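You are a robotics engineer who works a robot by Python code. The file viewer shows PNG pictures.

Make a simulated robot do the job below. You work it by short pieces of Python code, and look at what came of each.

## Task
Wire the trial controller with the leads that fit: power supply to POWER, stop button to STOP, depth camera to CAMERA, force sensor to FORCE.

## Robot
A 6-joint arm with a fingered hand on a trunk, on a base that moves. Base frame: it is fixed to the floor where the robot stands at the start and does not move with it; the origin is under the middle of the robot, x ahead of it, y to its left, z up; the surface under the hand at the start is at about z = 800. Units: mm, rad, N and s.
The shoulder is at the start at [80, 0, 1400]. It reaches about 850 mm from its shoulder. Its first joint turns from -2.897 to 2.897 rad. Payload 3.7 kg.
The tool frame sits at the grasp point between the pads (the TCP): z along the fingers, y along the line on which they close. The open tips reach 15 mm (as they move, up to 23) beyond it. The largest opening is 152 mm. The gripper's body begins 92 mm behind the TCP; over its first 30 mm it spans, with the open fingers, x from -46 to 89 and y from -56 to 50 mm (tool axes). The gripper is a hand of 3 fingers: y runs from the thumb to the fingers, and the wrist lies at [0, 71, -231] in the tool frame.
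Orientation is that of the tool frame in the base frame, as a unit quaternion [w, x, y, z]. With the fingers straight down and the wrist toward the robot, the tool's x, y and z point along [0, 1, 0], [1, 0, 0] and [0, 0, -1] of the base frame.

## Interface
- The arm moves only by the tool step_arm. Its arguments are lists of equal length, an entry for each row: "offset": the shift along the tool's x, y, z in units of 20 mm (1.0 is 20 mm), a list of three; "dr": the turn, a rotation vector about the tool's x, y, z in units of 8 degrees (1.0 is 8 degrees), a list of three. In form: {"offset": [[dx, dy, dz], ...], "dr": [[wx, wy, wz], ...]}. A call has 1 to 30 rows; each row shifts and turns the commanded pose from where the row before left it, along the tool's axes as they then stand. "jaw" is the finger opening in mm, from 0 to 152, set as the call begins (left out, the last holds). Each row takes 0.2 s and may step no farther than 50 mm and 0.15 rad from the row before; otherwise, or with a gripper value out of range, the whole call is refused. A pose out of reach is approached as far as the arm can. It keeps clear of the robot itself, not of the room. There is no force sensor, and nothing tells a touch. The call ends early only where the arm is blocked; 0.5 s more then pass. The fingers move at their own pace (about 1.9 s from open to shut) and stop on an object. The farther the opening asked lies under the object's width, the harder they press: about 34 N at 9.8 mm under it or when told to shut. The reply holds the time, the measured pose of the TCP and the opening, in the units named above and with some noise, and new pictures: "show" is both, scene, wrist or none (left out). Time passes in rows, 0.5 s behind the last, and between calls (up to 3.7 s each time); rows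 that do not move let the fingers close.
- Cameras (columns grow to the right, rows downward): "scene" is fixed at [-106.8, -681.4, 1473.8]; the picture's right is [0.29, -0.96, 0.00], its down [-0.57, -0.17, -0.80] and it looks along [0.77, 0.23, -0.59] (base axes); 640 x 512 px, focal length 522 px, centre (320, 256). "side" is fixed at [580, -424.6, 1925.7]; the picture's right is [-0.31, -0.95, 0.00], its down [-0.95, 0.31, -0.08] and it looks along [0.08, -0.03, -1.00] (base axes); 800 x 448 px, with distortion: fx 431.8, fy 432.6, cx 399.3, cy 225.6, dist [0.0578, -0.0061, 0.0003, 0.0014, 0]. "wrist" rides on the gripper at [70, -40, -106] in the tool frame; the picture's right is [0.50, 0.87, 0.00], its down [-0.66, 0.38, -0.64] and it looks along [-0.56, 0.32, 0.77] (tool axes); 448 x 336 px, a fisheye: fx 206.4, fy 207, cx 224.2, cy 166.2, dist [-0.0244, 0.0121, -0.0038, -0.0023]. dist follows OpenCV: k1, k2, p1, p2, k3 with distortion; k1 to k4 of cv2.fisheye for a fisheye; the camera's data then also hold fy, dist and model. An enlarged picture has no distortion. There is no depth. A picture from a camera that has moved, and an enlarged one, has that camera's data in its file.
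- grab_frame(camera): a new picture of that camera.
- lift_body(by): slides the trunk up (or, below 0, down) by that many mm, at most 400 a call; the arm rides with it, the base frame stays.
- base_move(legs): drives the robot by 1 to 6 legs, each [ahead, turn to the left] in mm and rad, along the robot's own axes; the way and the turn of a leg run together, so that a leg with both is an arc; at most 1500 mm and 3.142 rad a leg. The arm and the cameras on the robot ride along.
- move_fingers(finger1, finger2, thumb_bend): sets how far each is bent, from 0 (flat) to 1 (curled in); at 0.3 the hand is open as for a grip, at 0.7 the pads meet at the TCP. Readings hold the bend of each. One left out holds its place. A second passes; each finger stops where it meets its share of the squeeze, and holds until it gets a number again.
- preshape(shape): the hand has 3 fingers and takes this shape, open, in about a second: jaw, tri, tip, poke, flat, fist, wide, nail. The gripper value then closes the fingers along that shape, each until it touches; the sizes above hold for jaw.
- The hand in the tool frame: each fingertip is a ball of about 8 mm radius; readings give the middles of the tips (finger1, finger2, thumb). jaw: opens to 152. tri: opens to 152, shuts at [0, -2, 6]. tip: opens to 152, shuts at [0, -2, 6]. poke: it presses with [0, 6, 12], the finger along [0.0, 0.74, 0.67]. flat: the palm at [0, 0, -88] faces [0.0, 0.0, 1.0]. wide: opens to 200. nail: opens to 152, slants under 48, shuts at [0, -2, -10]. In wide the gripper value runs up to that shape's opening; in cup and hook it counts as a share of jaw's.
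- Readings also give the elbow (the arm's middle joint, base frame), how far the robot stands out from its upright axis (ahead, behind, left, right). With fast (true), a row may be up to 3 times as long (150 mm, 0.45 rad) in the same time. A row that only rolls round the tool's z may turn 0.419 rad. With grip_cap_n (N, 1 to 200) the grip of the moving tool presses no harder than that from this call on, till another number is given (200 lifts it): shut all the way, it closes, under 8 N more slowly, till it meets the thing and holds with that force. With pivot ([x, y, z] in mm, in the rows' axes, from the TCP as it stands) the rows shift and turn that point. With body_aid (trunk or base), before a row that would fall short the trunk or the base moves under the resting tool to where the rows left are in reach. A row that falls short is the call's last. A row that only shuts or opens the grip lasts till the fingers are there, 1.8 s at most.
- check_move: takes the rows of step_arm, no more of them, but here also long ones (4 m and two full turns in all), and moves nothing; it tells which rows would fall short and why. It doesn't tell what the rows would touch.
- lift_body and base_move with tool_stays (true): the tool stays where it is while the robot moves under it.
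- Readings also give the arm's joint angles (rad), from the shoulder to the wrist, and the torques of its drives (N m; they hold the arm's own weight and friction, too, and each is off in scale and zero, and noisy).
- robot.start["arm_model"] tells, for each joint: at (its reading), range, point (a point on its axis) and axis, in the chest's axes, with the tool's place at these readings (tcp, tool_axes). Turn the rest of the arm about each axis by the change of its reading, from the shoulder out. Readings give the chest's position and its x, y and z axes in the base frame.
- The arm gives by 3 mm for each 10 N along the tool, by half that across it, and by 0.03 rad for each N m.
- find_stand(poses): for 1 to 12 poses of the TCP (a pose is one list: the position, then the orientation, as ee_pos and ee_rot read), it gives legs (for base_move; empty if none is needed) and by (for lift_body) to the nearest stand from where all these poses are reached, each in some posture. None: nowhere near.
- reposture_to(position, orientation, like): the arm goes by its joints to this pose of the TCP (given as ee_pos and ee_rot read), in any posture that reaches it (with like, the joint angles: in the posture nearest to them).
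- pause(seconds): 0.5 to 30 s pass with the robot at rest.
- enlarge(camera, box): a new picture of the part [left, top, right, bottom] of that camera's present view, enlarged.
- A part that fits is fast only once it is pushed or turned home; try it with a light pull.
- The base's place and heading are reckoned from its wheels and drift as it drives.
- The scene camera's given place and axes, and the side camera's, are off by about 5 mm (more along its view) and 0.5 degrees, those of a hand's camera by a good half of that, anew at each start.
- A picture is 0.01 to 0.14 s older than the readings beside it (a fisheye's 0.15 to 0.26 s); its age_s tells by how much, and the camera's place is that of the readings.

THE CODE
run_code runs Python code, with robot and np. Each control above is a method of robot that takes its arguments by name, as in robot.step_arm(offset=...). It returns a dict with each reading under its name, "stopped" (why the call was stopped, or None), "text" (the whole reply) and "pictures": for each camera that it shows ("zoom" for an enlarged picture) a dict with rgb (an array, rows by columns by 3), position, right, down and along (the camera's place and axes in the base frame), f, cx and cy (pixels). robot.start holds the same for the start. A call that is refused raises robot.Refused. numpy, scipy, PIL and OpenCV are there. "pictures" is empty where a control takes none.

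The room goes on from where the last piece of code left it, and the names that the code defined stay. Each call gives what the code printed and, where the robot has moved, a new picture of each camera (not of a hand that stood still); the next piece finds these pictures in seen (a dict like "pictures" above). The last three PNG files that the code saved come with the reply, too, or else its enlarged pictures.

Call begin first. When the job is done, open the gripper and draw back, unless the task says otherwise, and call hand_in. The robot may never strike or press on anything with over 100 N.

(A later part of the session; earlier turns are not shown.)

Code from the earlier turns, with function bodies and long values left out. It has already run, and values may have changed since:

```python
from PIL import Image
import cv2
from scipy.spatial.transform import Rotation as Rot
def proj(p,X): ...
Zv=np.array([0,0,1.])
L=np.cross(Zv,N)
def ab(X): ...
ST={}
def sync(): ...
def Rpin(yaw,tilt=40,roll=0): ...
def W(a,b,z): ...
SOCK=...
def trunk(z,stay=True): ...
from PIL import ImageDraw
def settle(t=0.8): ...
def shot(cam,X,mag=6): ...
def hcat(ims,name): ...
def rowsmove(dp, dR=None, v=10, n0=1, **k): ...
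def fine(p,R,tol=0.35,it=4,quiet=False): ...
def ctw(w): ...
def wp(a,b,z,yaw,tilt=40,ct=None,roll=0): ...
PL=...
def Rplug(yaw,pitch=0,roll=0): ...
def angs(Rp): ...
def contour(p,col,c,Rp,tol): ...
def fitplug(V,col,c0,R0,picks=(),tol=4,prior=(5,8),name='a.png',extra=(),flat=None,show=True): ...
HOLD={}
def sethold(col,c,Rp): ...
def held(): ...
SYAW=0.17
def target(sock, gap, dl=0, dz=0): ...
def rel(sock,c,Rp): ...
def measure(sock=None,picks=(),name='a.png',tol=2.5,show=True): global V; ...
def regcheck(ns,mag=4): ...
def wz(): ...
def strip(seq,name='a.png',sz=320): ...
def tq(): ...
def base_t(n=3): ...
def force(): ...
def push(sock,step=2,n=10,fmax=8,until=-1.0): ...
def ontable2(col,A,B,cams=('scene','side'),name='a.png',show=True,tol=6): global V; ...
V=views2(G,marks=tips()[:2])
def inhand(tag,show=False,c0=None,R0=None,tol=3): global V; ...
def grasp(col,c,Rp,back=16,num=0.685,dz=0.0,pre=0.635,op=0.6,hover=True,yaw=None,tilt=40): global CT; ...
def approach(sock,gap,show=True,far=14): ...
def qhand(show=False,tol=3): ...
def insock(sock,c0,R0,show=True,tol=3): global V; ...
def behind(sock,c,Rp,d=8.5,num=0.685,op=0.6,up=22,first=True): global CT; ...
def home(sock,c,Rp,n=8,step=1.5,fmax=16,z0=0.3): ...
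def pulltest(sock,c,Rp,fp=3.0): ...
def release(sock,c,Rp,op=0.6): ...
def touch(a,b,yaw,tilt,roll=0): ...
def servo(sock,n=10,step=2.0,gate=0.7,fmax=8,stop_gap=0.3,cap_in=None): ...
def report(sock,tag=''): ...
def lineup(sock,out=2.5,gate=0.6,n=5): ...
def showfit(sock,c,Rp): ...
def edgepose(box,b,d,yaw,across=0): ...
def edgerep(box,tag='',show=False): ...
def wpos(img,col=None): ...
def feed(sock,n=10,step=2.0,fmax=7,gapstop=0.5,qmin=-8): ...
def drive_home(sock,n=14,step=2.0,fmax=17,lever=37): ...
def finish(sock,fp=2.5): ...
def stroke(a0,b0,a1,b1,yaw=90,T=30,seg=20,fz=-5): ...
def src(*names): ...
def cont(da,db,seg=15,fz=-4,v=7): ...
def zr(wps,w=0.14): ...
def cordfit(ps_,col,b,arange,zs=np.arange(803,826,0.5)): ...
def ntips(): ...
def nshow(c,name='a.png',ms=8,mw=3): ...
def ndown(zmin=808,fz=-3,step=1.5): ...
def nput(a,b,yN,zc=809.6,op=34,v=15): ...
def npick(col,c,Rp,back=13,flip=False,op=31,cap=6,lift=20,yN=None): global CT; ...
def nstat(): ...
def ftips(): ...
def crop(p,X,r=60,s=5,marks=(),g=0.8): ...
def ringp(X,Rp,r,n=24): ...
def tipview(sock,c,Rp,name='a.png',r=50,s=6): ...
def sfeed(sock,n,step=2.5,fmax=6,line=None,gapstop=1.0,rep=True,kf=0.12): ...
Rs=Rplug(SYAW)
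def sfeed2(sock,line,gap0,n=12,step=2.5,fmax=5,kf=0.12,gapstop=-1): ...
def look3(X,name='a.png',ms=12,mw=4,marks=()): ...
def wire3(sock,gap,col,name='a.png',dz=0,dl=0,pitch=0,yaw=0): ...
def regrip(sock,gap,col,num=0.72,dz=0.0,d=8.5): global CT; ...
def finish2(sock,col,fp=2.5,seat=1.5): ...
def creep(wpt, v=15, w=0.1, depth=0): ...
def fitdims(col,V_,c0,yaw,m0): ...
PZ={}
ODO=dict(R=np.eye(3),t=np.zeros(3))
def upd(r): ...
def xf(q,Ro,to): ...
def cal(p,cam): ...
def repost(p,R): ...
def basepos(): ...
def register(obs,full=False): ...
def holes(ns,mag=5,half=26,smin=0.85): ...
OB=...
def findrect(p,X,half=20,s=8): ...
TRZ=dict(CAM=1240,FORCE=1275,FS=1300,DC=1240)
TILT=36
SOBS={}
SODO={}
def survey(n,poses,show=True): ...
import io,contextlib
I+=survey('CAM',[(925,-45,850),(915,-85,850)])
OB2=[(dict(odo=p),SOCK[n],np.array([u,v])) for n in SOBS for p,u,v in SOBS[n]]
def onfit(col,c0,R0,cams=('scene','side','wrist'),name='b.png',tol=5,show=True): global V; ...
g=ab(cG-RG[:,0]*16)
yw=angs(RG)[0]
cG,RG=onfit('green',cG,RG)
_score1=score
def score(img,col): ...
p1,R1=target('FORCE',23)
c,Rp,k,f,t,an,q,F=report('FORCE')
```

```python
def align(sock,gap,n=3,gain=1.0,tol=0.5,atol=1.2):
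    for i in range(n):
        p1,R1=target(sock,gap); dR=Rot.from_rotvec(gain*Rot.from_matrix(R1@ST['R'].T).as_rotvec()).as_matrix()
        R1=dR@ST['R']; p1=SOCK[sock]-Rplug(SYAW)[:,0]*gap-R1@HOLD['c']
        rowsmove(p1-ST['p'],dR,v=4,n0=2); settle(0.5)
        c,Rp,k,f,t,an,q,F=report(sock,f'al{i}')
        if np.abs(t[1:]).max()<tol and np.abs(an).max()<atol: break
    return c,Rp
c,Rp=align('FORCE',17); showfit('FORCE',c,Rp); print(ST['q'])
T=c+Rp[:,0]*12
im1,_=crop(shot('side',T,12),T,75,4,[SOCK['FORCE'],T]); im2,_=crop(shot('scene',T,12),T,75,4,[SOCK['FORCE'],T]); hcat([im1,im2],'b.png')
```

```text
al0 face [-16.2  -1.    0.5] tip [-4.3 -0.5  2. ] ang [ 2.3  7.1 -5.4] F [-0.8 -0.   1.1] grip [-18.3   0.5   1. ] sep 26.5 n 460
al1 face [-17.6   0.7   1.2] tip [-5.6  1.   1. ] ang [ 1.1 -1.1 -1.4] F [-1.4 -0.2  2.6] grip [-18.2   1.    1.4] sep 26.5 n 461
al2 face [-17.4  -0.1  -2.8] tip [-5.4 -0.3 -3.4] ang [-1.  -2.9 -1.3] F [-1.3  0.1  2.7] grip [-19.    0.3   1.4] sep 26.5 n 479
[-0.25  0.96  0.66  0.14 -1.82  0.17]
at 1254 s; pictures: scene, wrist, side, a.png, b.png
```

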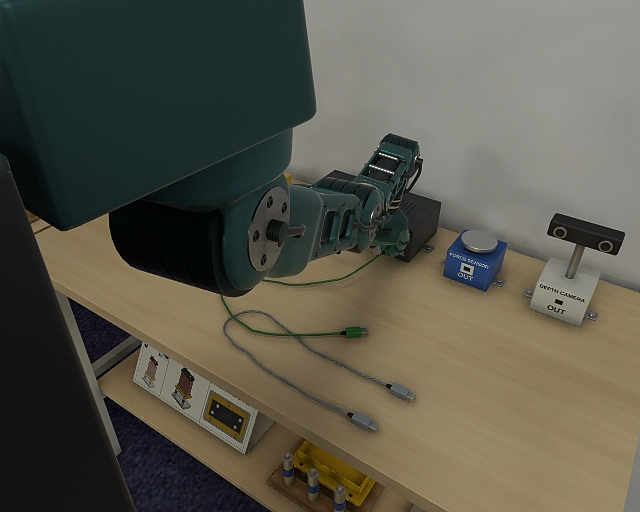

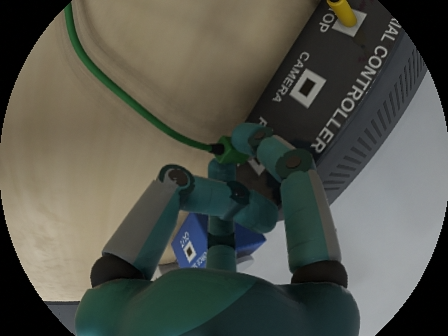

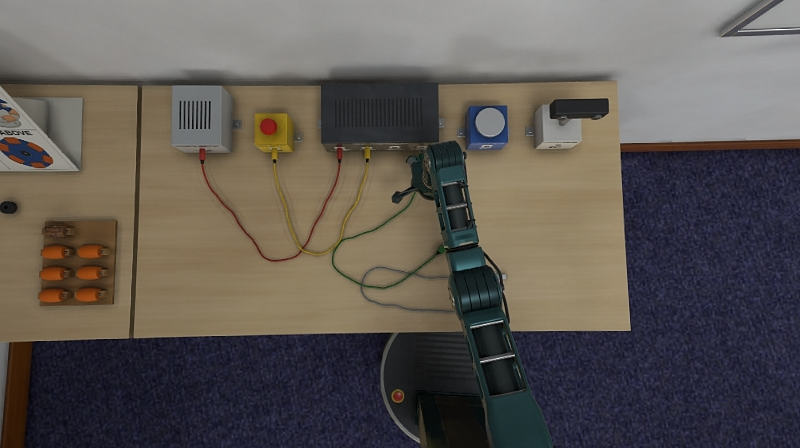

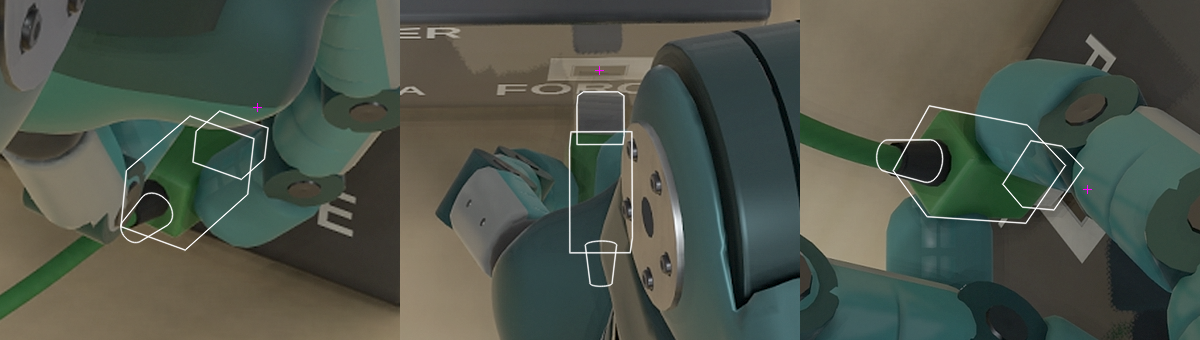

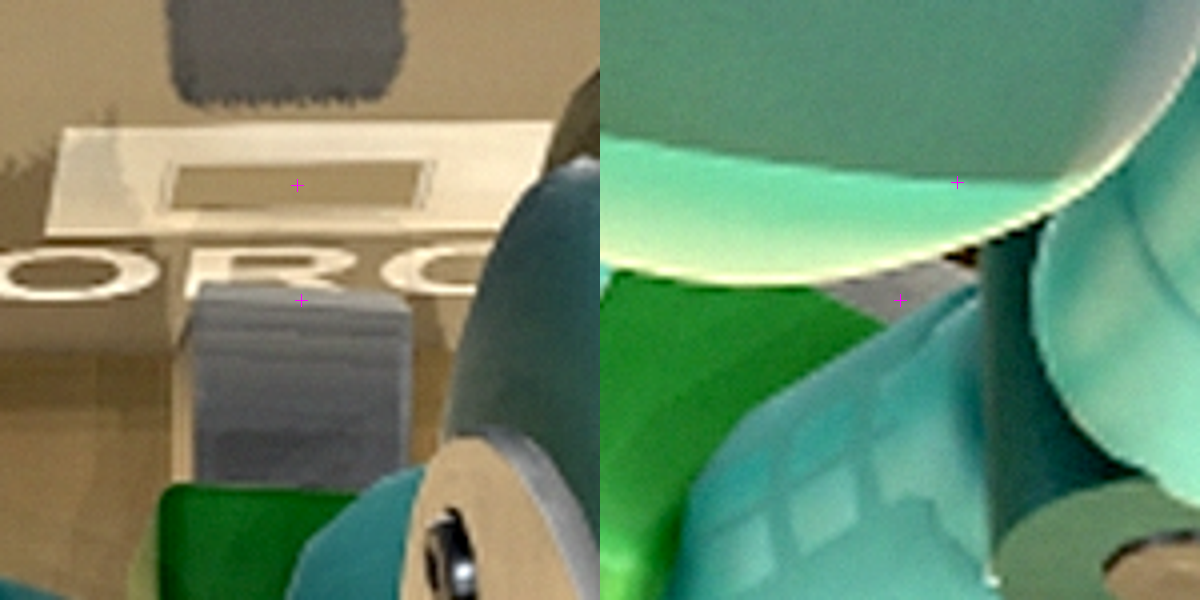

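```python
def fitfix(col,c0,R0,cams=('scene','side','wrist'),ap=1.0,tol=3,show=True,sock=None,name='a.png'):
    global V
    V={cam:shot(cam,c0-R0[:,0]*10,4 if cam=='wrist' else 10) for cam in cams}
    with contextlib.redirect_stdout(io.StringIO()): c,Rp=fitplug(V,col,c0,R0,tol=tol,prior=(3,ap),show=show,name=name,extra=[] if sock is None else [SOCK[sock]])
    if sock: print(cams,'rel',*[x.round(1) for x in rel(sock,c,Rp)],'n',[len(contour(V[k],col,c,Rp,1.0)) for k in V])
    return c,Rp
c,Rp=held(); Rh=Rpin(1.5,TILT); p1=c+W(-1,0,2.5)-Rh@HOLD['c']
rowsmove(p1-ST['p'],Rh@ST['R'].T,v=3,n0=2); settle(0.5); fine(p1,Rh,tol=0.6)
c0=held()[0]
for cams in [('wrist',),('scene','side'),('scene','side','wrist')]:
    c,Rp=fitfix('green',c0,Rplug(SYAW),cams=cams,sock='FORCE',ap=0.5)
T=c+Rp[:,0]*12
im1,_=crop(shot('side',T,12),T,75,4,[SOCK['FORCE'],T]); im2,_=crop(shot('scene',T,12),T,75,4,[SOCK['FORCE'],T]); hcat([im1,im2],'b.png')
```

```text
fine 3 [-0.18 -1.27 -0.83] [-0.08 -0.12  0.17] q [-0.31  0.78  0.99  0.01 -1.83  0.23]
('wrist',) rel [-21.4   0.9   0.6] [-9.4  0.9  0.7] [-0.3  0.1  0. ] n [207]
('scene', 'side') rel [-19.3  -1.8  -0.1] [-7.3 -1.9 -0.1] [-0.6  0.   0.2] n [23, 126]
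('scene', 'side', 'wrist') rel [-19.   -1.5  -0.9] [-7.  -1.7 -0.8] [-0.9  0.7  0.2] n [22, 126, 207]
at 1259 s; pictures: scene, wrist, side, a.png, b.png
```

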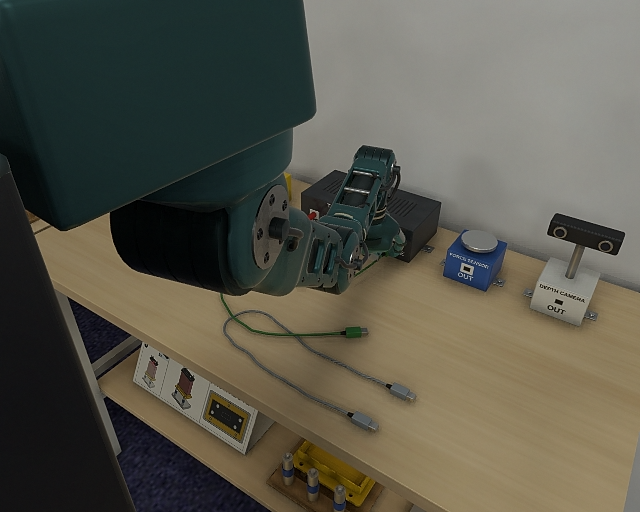

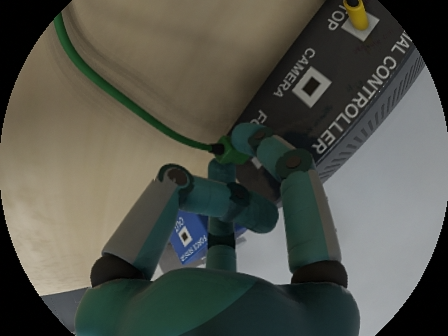

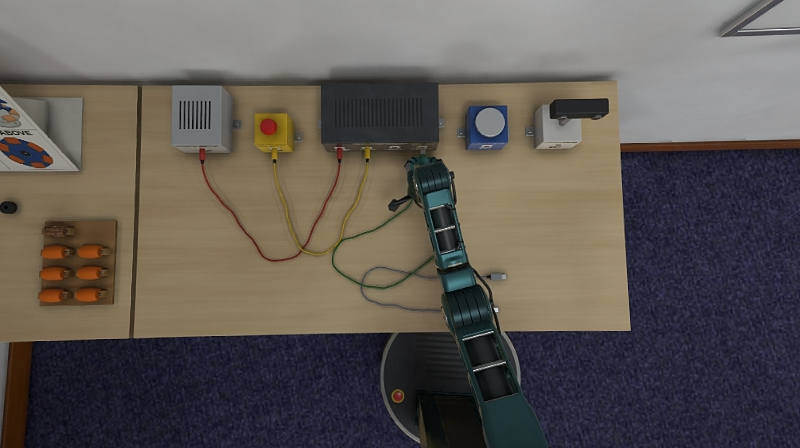

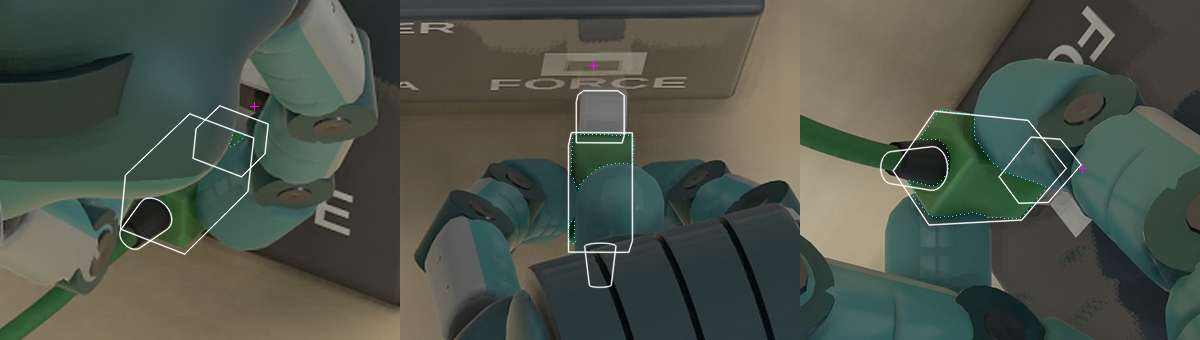

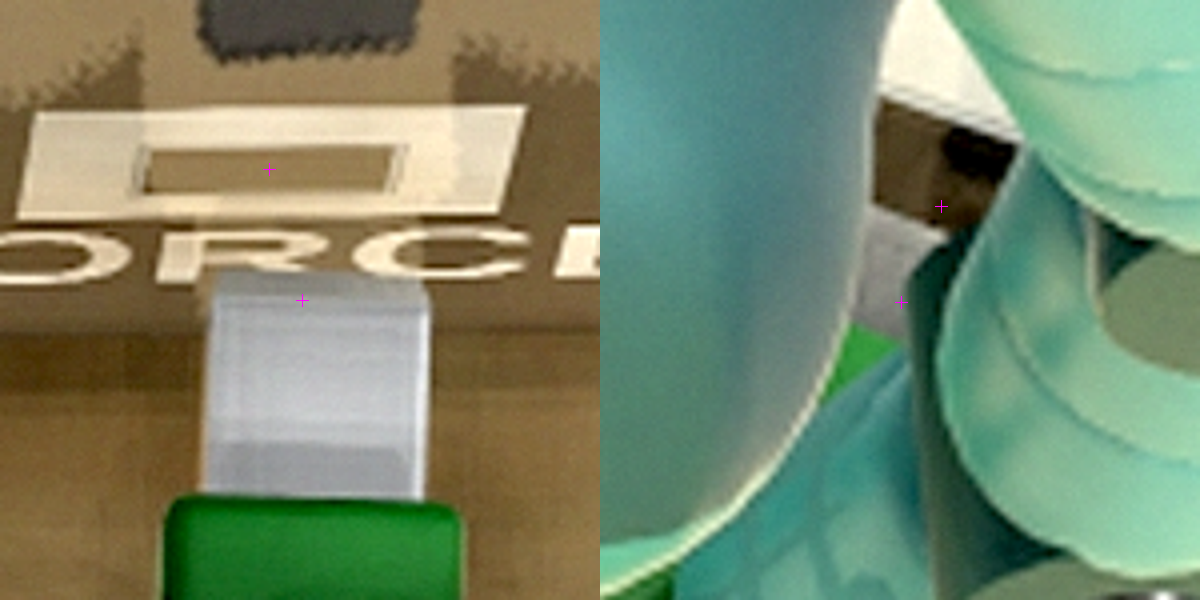

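```python
def sideview(sock,gap,name='b.png',r=75,s=4,cams=('side','scene')):
    T=SOCK[sock]-Rs[:,0]*max(gap-12,0); ims=[]
    box=lambda X,w,h: np.array([X+L*y+Zv*z for y in np.linspace(-w/2,w/2,9) for z in(h/2,)]+[X+L*y+Zv*z for y in(-w/2,w/2) for z in np.linspace(-h/2,h/2,5)])
    for cam in cams:
        im,_=crop(shot(cam,T,12 if cam!='wrist' else 6),T-Rs[:,0]*3,r,s,[SOCK[sock],box(SOCK[sock]-Rs[:,0]*gap,15.5,14),box(SOCK[sock]-Rs[:,0]*(gap-10.5),11.8,7.8)]); ims.append(im)
    hcat(ims,name)
cF=SOCK['FORCE']+Rs@np.array([-19.0,-2.0,-0.8]); sethold('green',cF,Rplug(SYAW-2.0))
p1,R1=target('FORCE',15); rowsmove(p1-ST['p'],R1@ST['R'].T,v=3,n0=2); settle(0.5); fine(p1,R1,tol=0.4); base_t(2)
for cams in [('wrist',),('scene','side'),('scene','side','wrist')]:
    c,Rp=fitfix('green',held()[0],Rplug(SYAW),cams=cams,sock='FORCE',ap=0.5)
sideview('FORCE',15)
```

```text
hold [-0.52 23.36 20.73] [-0.2   3.88  3.49]
fine 3 [ 1.57 -0.7   1.2 ] [ 0.29 -0.1   0.07] q [-0.3   0.81  0.94  0.02 -1.81  0.18]
('wrist',) rel [-15.5   2.9   1.6] [-3.5  2.8  1.6] [-0.3  0.1  0.1] n [210]
('scene', 'side') rel [-9.7  0.  -2.8] [ 2.3 -0.1 -2.8] [-0.5 -0.   0. ] n [108, 133]
('scene', 'side', 'wrist') rel [-12.4   0.6  -0.2] [-0.4  0.5 -0.1] [-0.7  0.8  0. ] n [86, 133, 210]
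at 1264 s; pictures: scene, wrist, side, a.png, b.png
```

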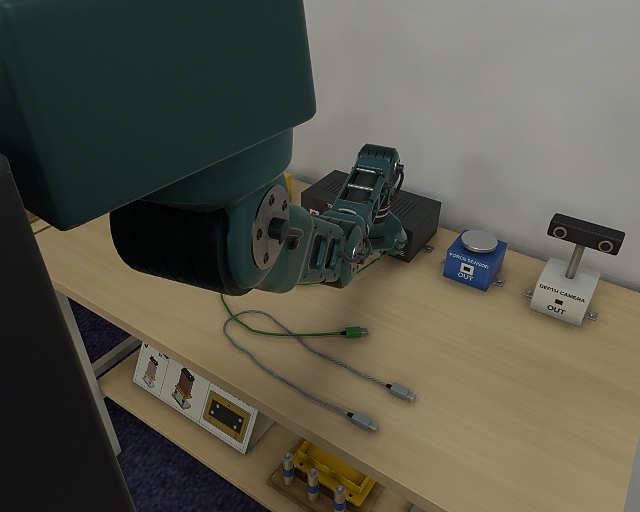

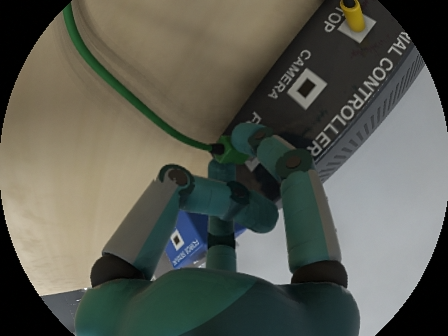

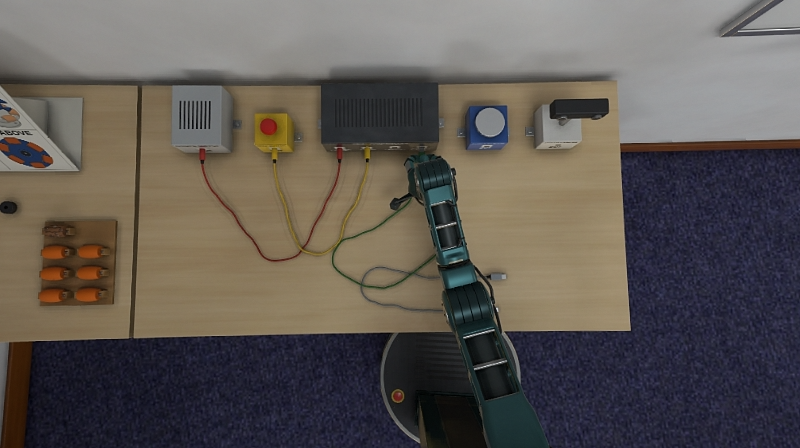

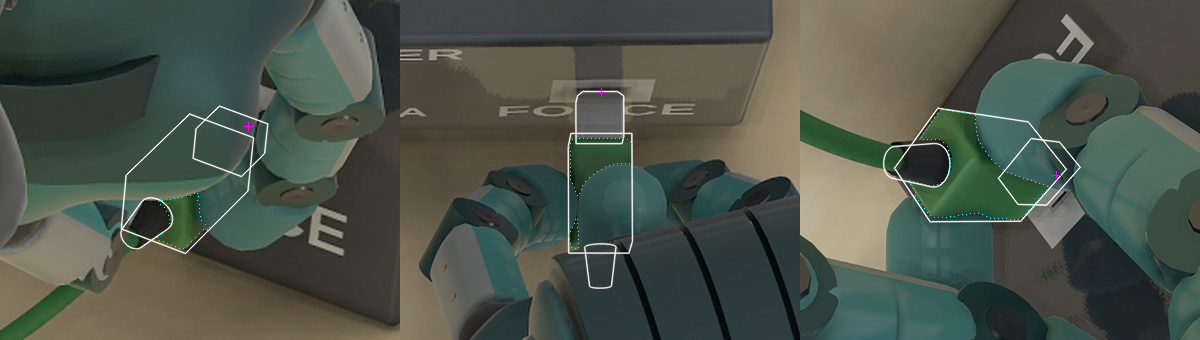

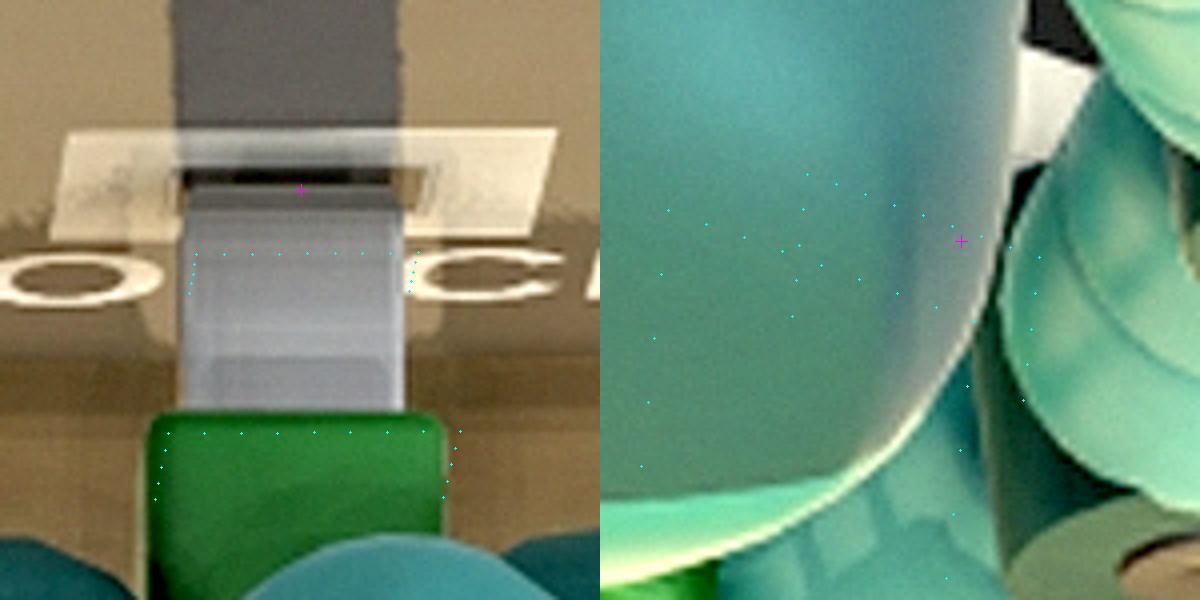

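```python
LINE=ST['p']+W(0,-0.7,0)
sfeed2('FORCE',LINE,13.5,n=5,step=1.5,fmax=4.5)
sideview('FORCE',8,cams=('side','wrist'))
```

```text
0 gap 11.1 lat [ 0.2 -0.6] F [ 0.6 -0.3 -1.5] sep 26.5 [11.4  9.8]
1 gap 10.7 lat [0.5 0.1] F [ 1.3  0.  -0. ] sep 26.5 [11.4  9.8]
2 gap 9.6 lat [0.4 0.5] F [ 1.7 -0.2  0.4] sep 26.5 [11.4  9.8]
3 gap 7.7 lat [ 0.9 -1.4] F [ 3.1  0.1 -0.4] sep 26.5 [11.4  9.8]
4 gap 6.7 lat [0.4 1.3] F [ 3.1 -0.4  1.7] sep 26.5 [11.4  9.8]
at 1267 s; pictures: scene, wrist, side, b.png
```

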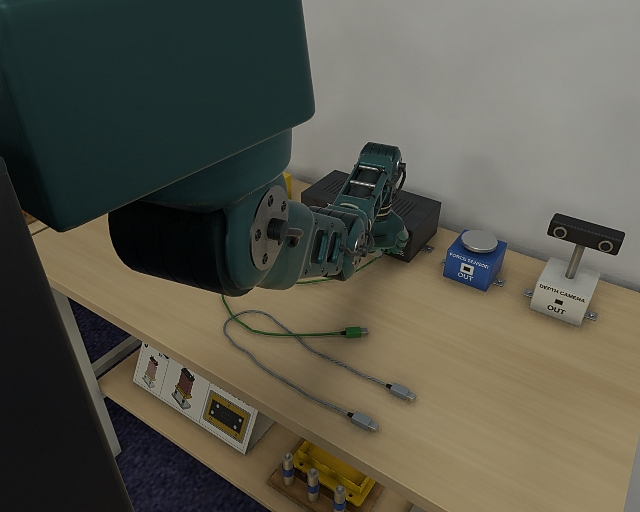

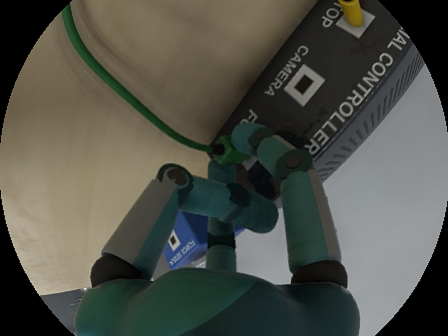

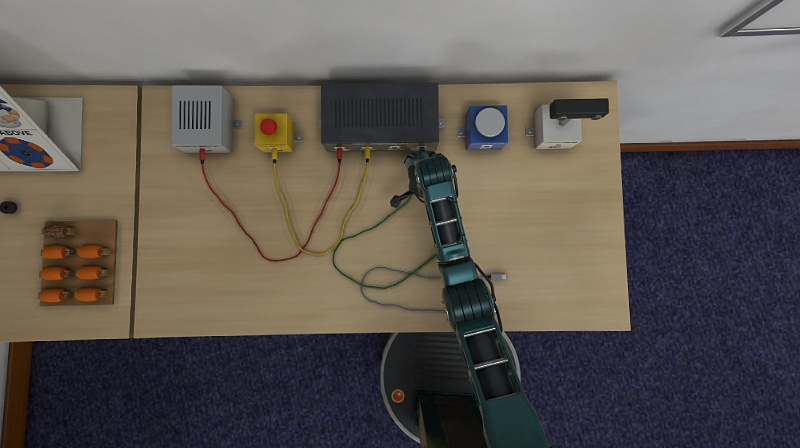

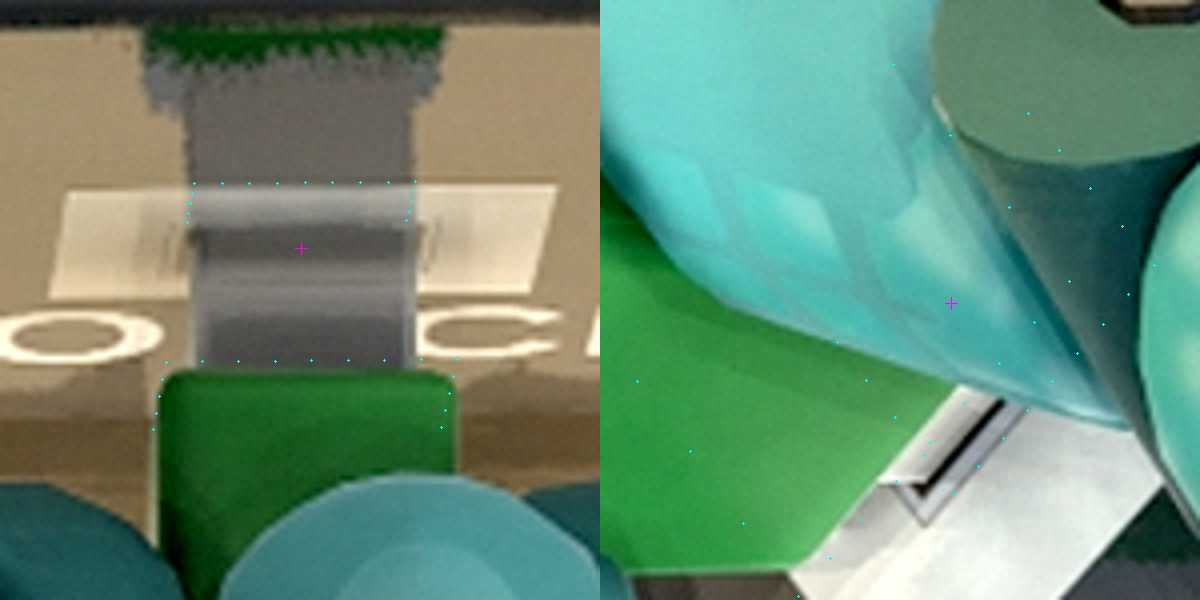

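```python
def gapside(sock,col,gap0):
    # gap from the side camera alone, with the plug on the socket's axis
    p=shot('side',SOCK[sock]-Rs[:,0]*(gap0+8),12); m=score(p['rgb'],col)>0; gs=np.arange(gap0+14,-3,-0.1); out=[]
    for y in(-5,-3,-1,1,3,5):
        P=SOCK[sock]-gs[:,None]*Rs[:,0]+L*y+Zv*6.2; uv=(proj(p,P)-0.5).round().astype(int); on=m[uv[:,1].clip(0,m.shape[0]-1),uv[:,0].clip(0,m.shape[1]-1)]
        j=[i for i in range(12,len(gs)-3) if on[i-12:i].all() and not on[i:i+3].any()]
        if j: out.append(gs[j[0]])
    return round(float(np.median(out)),1) if out else None
def push2(sock,col,line,gap0,n=10,step=1.5,fmax=14,kf=0.12):
    F=force(); gs=gap0
    for i in range(n):
        e=Rs.T@(line-ST['p']); lat=np.clip(0.3*e[1:]-kf*F[1:],-0.5,0.5)
        rowsmove(Rs@np.r_[step,lat],n0=2); F=force(); e=Rs.T@(ST['p']-line); ft=np.array(ST['r']['fingertips'][:2]); gs=gapside(sock,col,max(0,gap0-e[0]))
        print(i,'gap fk',round(gap0-e[0],1),'seen',gs,'lat',e[1:].round(1),'F',F.round(1),'sep',round(ft[0,0]-ft[1,0],1),ft[:,2])
        if F[0]>fmax or gap0-e[0]<-6 or (gs is not None and gs<0.6 and F[0]>9): break
print(gapside('FORCE','green',8))
push2('FORCE','green',LINE,13.5,n=10,fmax=13)
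sideview('FORCE',0,cams=('side','wrist')); print(ST['q'])
```

```text
8.2
0 gap fk 5.5 seen 6.4 lat [-0.2 -0.6] F [ 4.5 -0.9 -1.1] sep 26.5 [11.4  9.8]
1 gap fk 4.5 seen 5.7 lat [ 0.9 -0. ] F [ 4.2 -1.3  1. ] sep 26.5 [11.4  9.8]
2 gap fk 4.6 seen 5.1 lat [0.6 1.7] F [ 6.  -1.2  1.3] sep 26.5 [11.4  9.8]
3 gap fk 4.0 seen 4.5 lat [0.4 0.1] F [ 8.4 -0.9  0.1] sep 26.5 [11.4  9.8]
4 gap fk 3.5 seen 4.3 lat [ 0.9 -0. ] F [ 9.1 -1.1  0. ] sep 25.8 [11.4  8.7]
5 gap fk 2.1 seen 3.8 lat [2.7 0.5] F [10.7 -1.8  1.2] sep 25.8 [11.4  8.7]
6 gap fk -1.1 seen 1.1 lat [-0.2  0. ] F [ 8.6 -1.9  1.2] sep 25.8 [11.4  8.7]
7 gap fk -1.3 seen 0.8 lat [-0.5  0. ] F [ 8.  -2.5  2.1] sep 25.8 [11.4  8.7]
8 gap fk -1.5 seen -0.1 lat [ 0.3 -0.4] F [ 9.8 -1.2  2.3] sep 25.8 [11.4  8.7]
[-0.29  0.9   0.74  0.02 -1.72  0.16]
at 1274 s; pictures: scene, wrist, side, b.png
```

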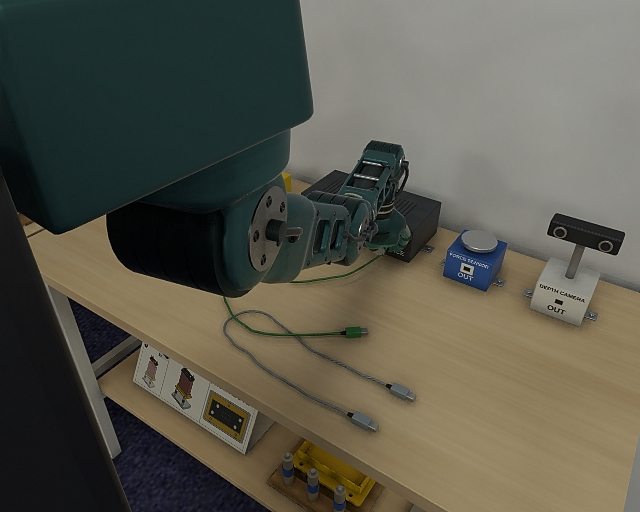

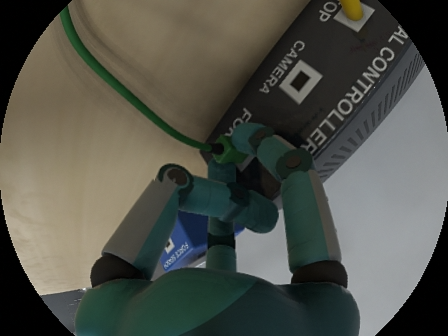

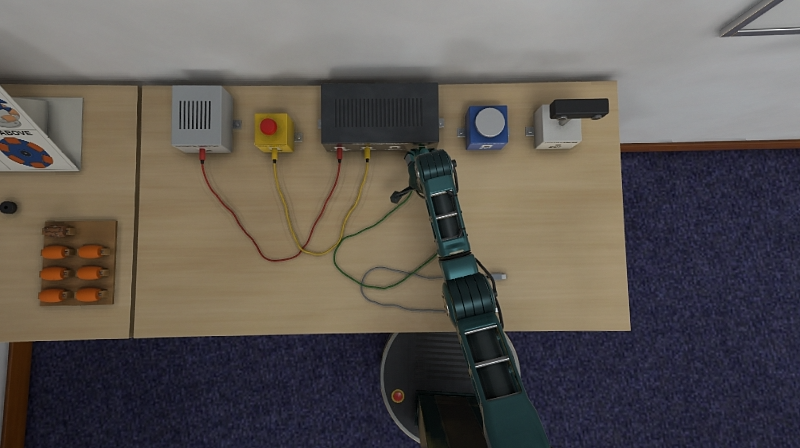

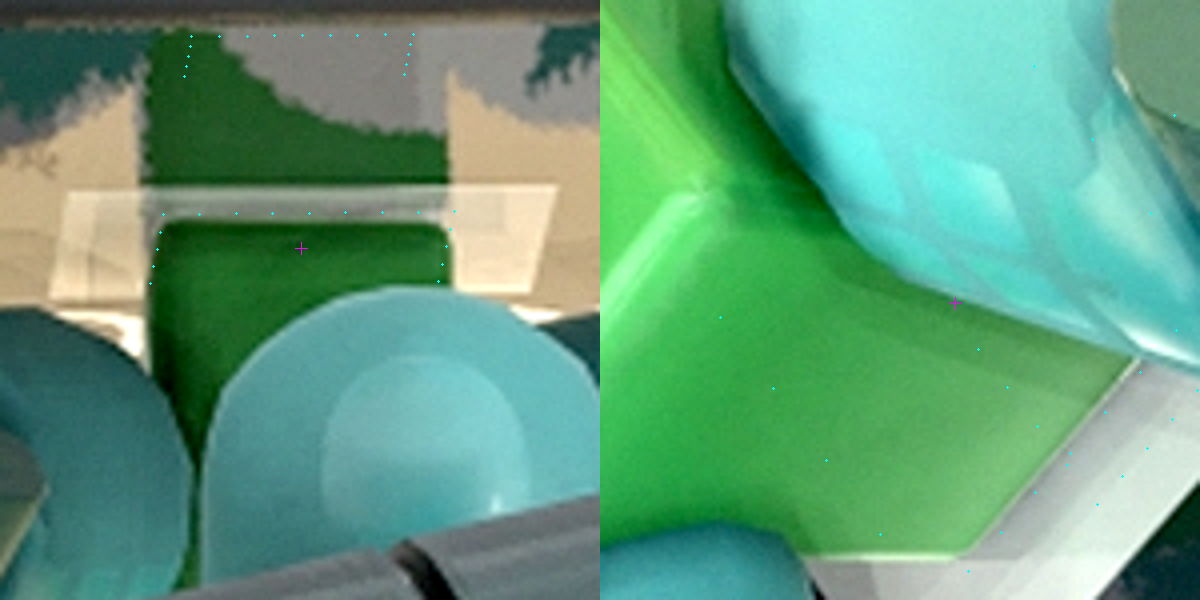

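```python
def finish3(sock,col,fseat=13.5,fp=3.0):
    for i in range(4):
        F=force()
        if F[0]>fseat: break
        rowsmove(Rs[:,0]*1.3,n0=2); print('seat',force().round(1),gapside(sock,col,0),ST['r']['fingertips'][:2])
    for i in range(14):
        F=force(); st=3.0 if F[0]>5 else 1.3
        rowsmove(Rs@np.r_[-st,np.clip(-0.25*F[1],-1,1),np.clip(-0.25*F[2],-1,1)],n0=1); F=force()
        if F[0]<-fp: break
    print('pull',i,F.round(1),gapside(sock,col,0),ST['r']['fingertips'][:2])
    rowsmove(Rs[:,0]*1.5,n0=0); upd(robot.move_fingers(finger1=0.6,finger2=0.6)); sync(); rowsmove(W(-10,0,12),v=6,n0=0); rowsmove(W(-45,0,25),v=15,n0=2)
    print('free',gapside(sock,col,0),ST['q']); return wire3(sock,0,col,'a.png')
c,Rp=finish3('FORCE','green')
```

```text
seat [13.1  0.2  0.7] -0.1 [[14.8, 8.7, 11.4], [-10.5, 5.9, 9.5]]
seat [14.1  1.3  0.6] -0.1 [[14.8, 8.7, 11.4], [-10.7, 6.4, 8.0]]
pull 5 [-5.1  0.1 -0.3] 0.3 [[15.7, 8.5, 10.3], [-12.1, 6.6, 9.1]]
free 0.3 [-0.31  0.72  1.22  0.02 -2.01  0.19]
at 1283 s; pictures: scene, wrist, side, a.png
```

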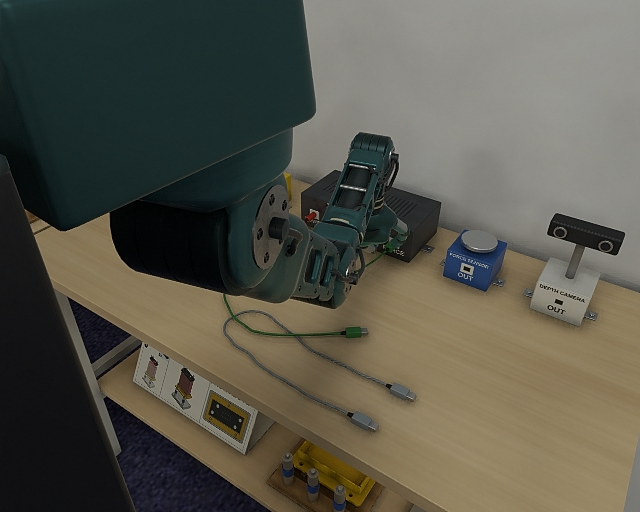

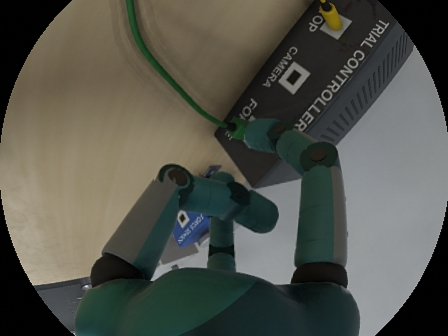

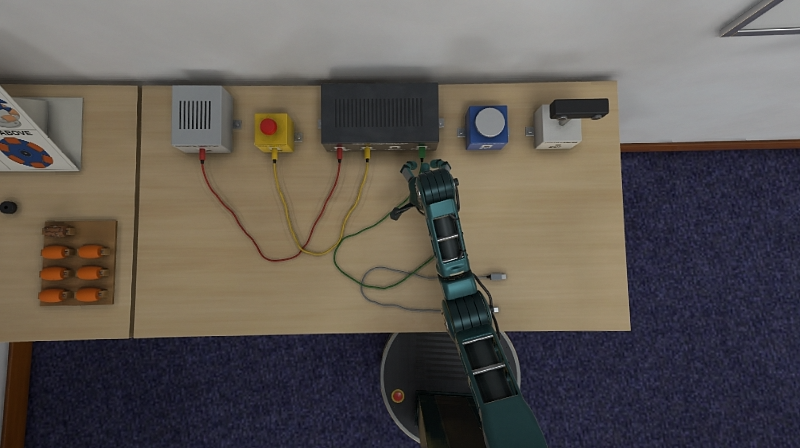

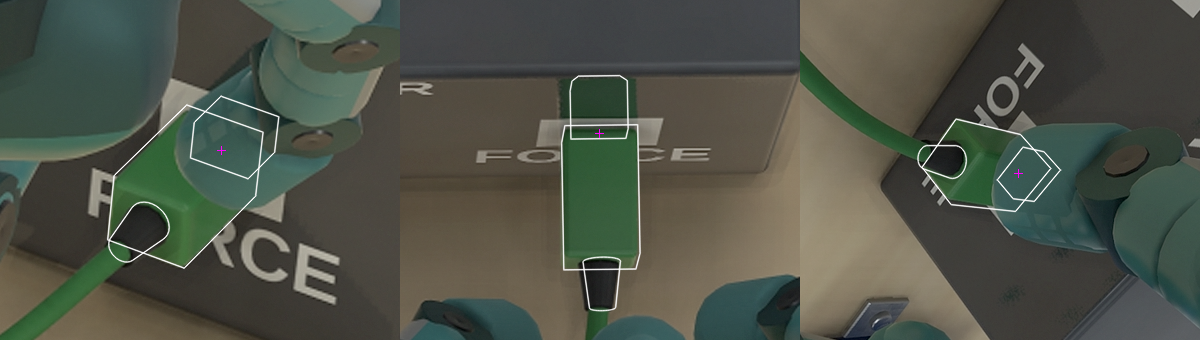

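```python
trunk(ST['cp'][2]+30,stay=False); trunk(1400); sync()
CT=ctw(15.5); cG,RG=PZ['G2']; g=ab(cG-RG[:,0]*16); yw=angs(RG)[0]
creep(wp(g[0]+10,g[1],885,yw,TILT),v=25,w=0.14); creep(wp(g[0]-8,g[1]+8,850,yw,TILT)); settle(0.6)
cG,RG=onfit('green',cG,RG)
g=ab(cG-RG[:,0]*16); yw=angs(RG)[0]; creep(wp(g[0],g[1],838,yw,TILT))
c,Rp=grasp('green',cG,RG,back=16,num=0.695,dz=-1.5,pre=0.625,tilt=TILT,hover=False)
rowsmove(W(0,0,13),v=3,n0=2); settle(0.5); c,Rp=inhand('lift',show=True)
```

```text
trunk 1303.463971823623 None err [0. 0. 0.] [0. 0. 0.]
trunk 1400.9635789403433 None err [-0.13  0.06  0.3 ] [ 0.09 -0.06  0.03]
at [ 715.95 -334.62  884.37] err [-0.07  0.96  3.18] [ 0.02 -0.11 -0.27] q [-0.49  0.21  1.64  0.07 -1.86  1.32] chest z 1401.0637035368363
at [ 697.32 -328.04  844.56] err [-0.7  -0.47 -1.63] [-0.17 -0.05  0.17] q [-0.53  0.16  1.56  0.07 -1.74  1.34] chest z 1401.0638032318532
green face [ 725.2  -358.03  809.57] tip [ 732.97 -367.17  809.6 ] yaw/pitch/roll [-49.63   0.15   0.44] sd [0.09 0.08 0.12 0.47 0.58 0.36]
at [ 706.53 -336.75  833.87] err [ 0.39 -1.13 -0.32] [-0.13 -0.06 -0.22] q [-0.5   0.18  1.49  0.07 -1.69  1.31] chest z 1401.0636736171962
at [ 705.29 -334.23  813.67] err [-0.85  1.39 -0.82] [ 0.14  0.21 -0.25] q [-0.5   0.18  1.42  0.07 -1.62  1.31] chest z 1401.0637060208603
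fine 2 [ 0.25  0.91 -0.52] [-0.27 -0.11  0.26] q [-0.5   0.18  1.41  0.07 -1.61  1.3 ]
before pinch [-0.13 -0.02  0.35] [0.08 0.3  0.23] [[19.8, 12.8, 5.6], [-21.4, 12.1, 6.1]]
pinched [  1.19   0.42 -13.75] [[14.1, 8.5, 11.3], [-14.1, 8.4, 9.2]] [0.64, 0.64, 1.0]
green face [ 725.59 -357.09  810.08] tip [ 733.36 -366.23  810.04] yaw/pitch/roll [-49.65  -0.2    1.83] sd [0.13 0.09 0.15 0.6  1.04 0.54]
  > on table t 1300.9 tips in plug frame [-16.27   0.     0.96] sep 28.2 tipz [11.3  9.2]
green face [ 725.35 -358.11  817.98] tip [ 733.03 -367.33  818.28] yaw/pitch/roll [-50.17   1.44  -5.56] sd [0.12 0.09 0.16 0.66 1.02 0.48]
  > lift t 1303.0 tips in plug frame [-17.37  -0.11  -0.31] sep 28.4 tipz [11.3 10.4]
at 1303 s; pictures: scene, wrist, side, b.png, a.png
```

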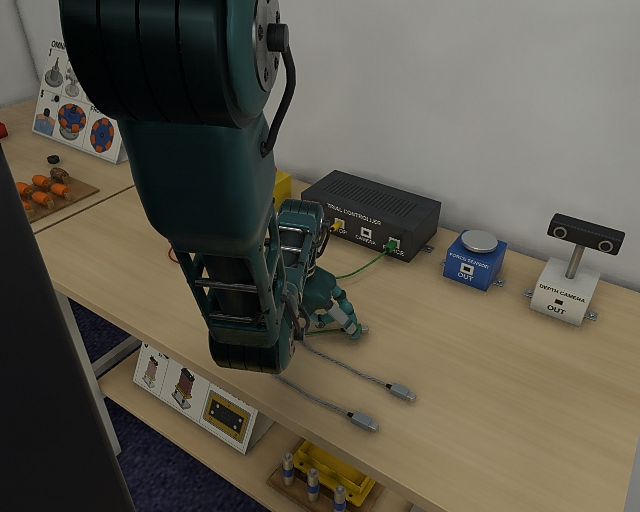

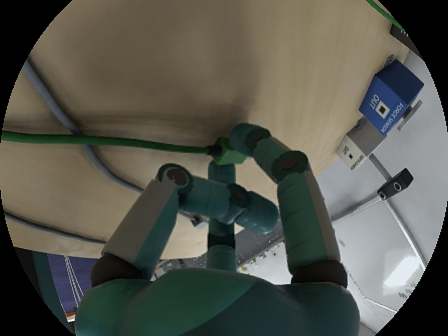

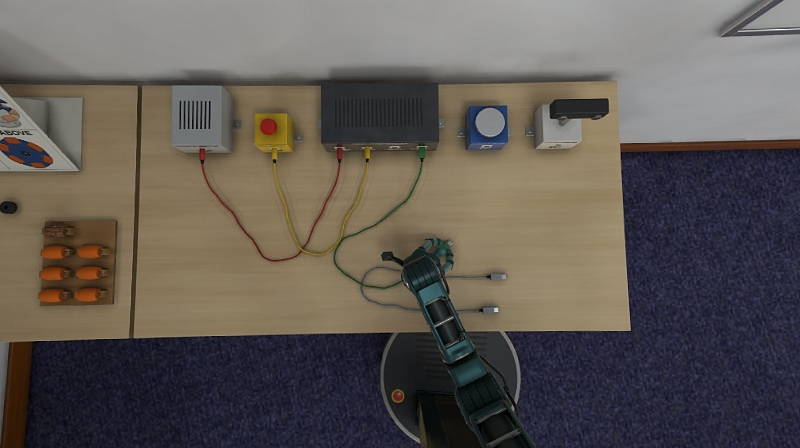

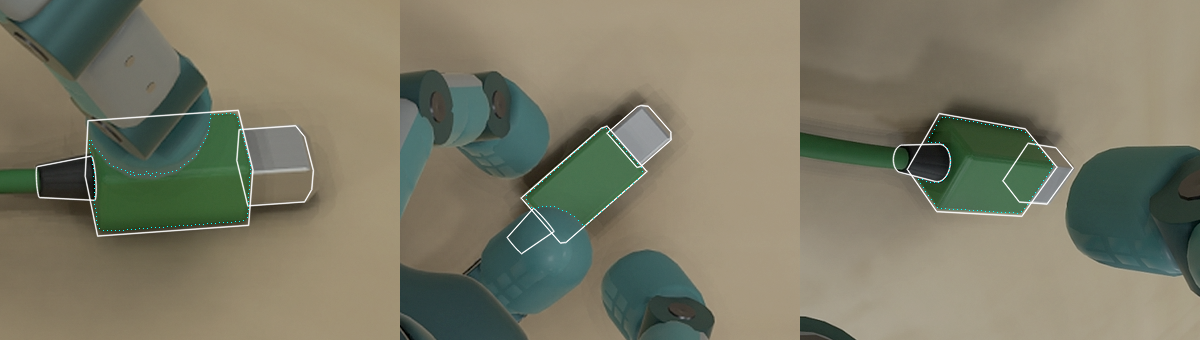

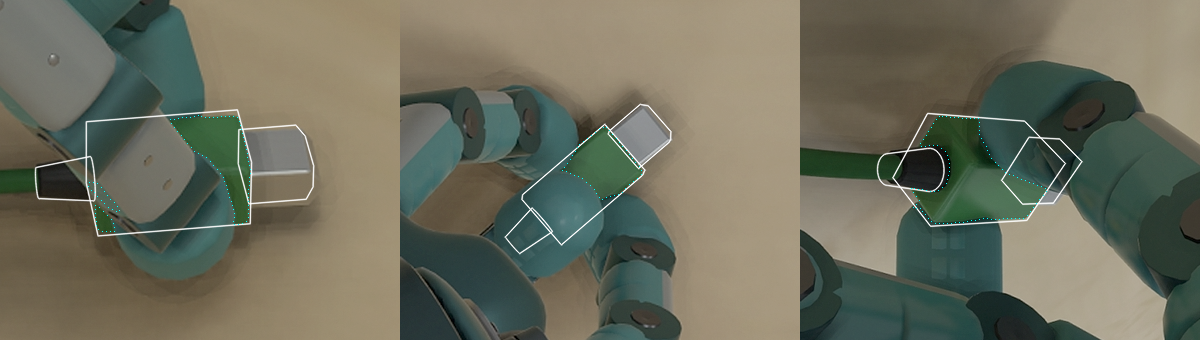

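```python
def edges3(col,c,Rp,o):
    m=PL[col]; out=[]; oc=Rp.T@(o-c)
    for x0,x1,w,h,rr in[(-m['len'],0,m['w'],m['h'],0.35),(0,m['pin']-1.2,m['pw'],m['ph'],0.1)]:
        lo=np.array([x0,-w/2,-h/2])+rr; hi=np.array([x1,w/2,h/2])-rr
        for ax in range(3):
            j,k=[i for i in range(3) if i!=ax]
            for sj in(0,1):
                for sk in(0,1):
                    A=lo.copy();A[j]=(lo,hi)[sj][j];A[k]=(lo,hi)[sk][k];B=A.copy();B[ax]=hi[ax]
                    if (oc[j]-A[j])*(2*sj-1)>0 or (oc[k]-A[k])*(2*sk-1)>0: out.append((c+Rp@A,c+Rp@B))
    return out
def edgeview(Vv,col,c,Rp,name='a.png',r=110,s=2.6,marks=()):
    ims=[]
    for k,p in Vv.items():
        u,v=proj(p,c-Rp[:,0]*9); l=int(u-r);t=int(v-r); a=np.array(Image.fromarray(p['rgb']).crop((l,t,l+2*r,t+2*r))).astype(float)
        a=np.clip(a/np.percentile(a,99),0,1)**0.8*255; n=int(2*r*s); im=Image.fromarray(a.astype(np.uint8)).resize((n,n),Image.BICUBIC); dd=ImageDraw.Draw(im)
        for A,B in edges3(col,c,Rp,p['position']):
            for x,y in (proj(p,np.linspace(A,B,9))-[l,t])*s: dd.ellipse([x-1.2,y-1.2,x+1.2,y+1.2],fill=(255,0,255))
        for M in marks: x,y=(proj(p,M)-[l,t])*s; dd.line([x-6,y,x+6,y],fill=(255,255,0));dd.line([x,y-6,x,y+6],fill=(255,255,0))
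        ims.append(im)
    hcat(ims,name)
edgeview(V,'green',c,Rp,'a.png')
y_,p_,r_=angs(Rp); edgeview(V,'green',c,Rplug(y_,p_,0),'b.png')
```

```text
at 1303 s; pictures: a.png, b.png
```

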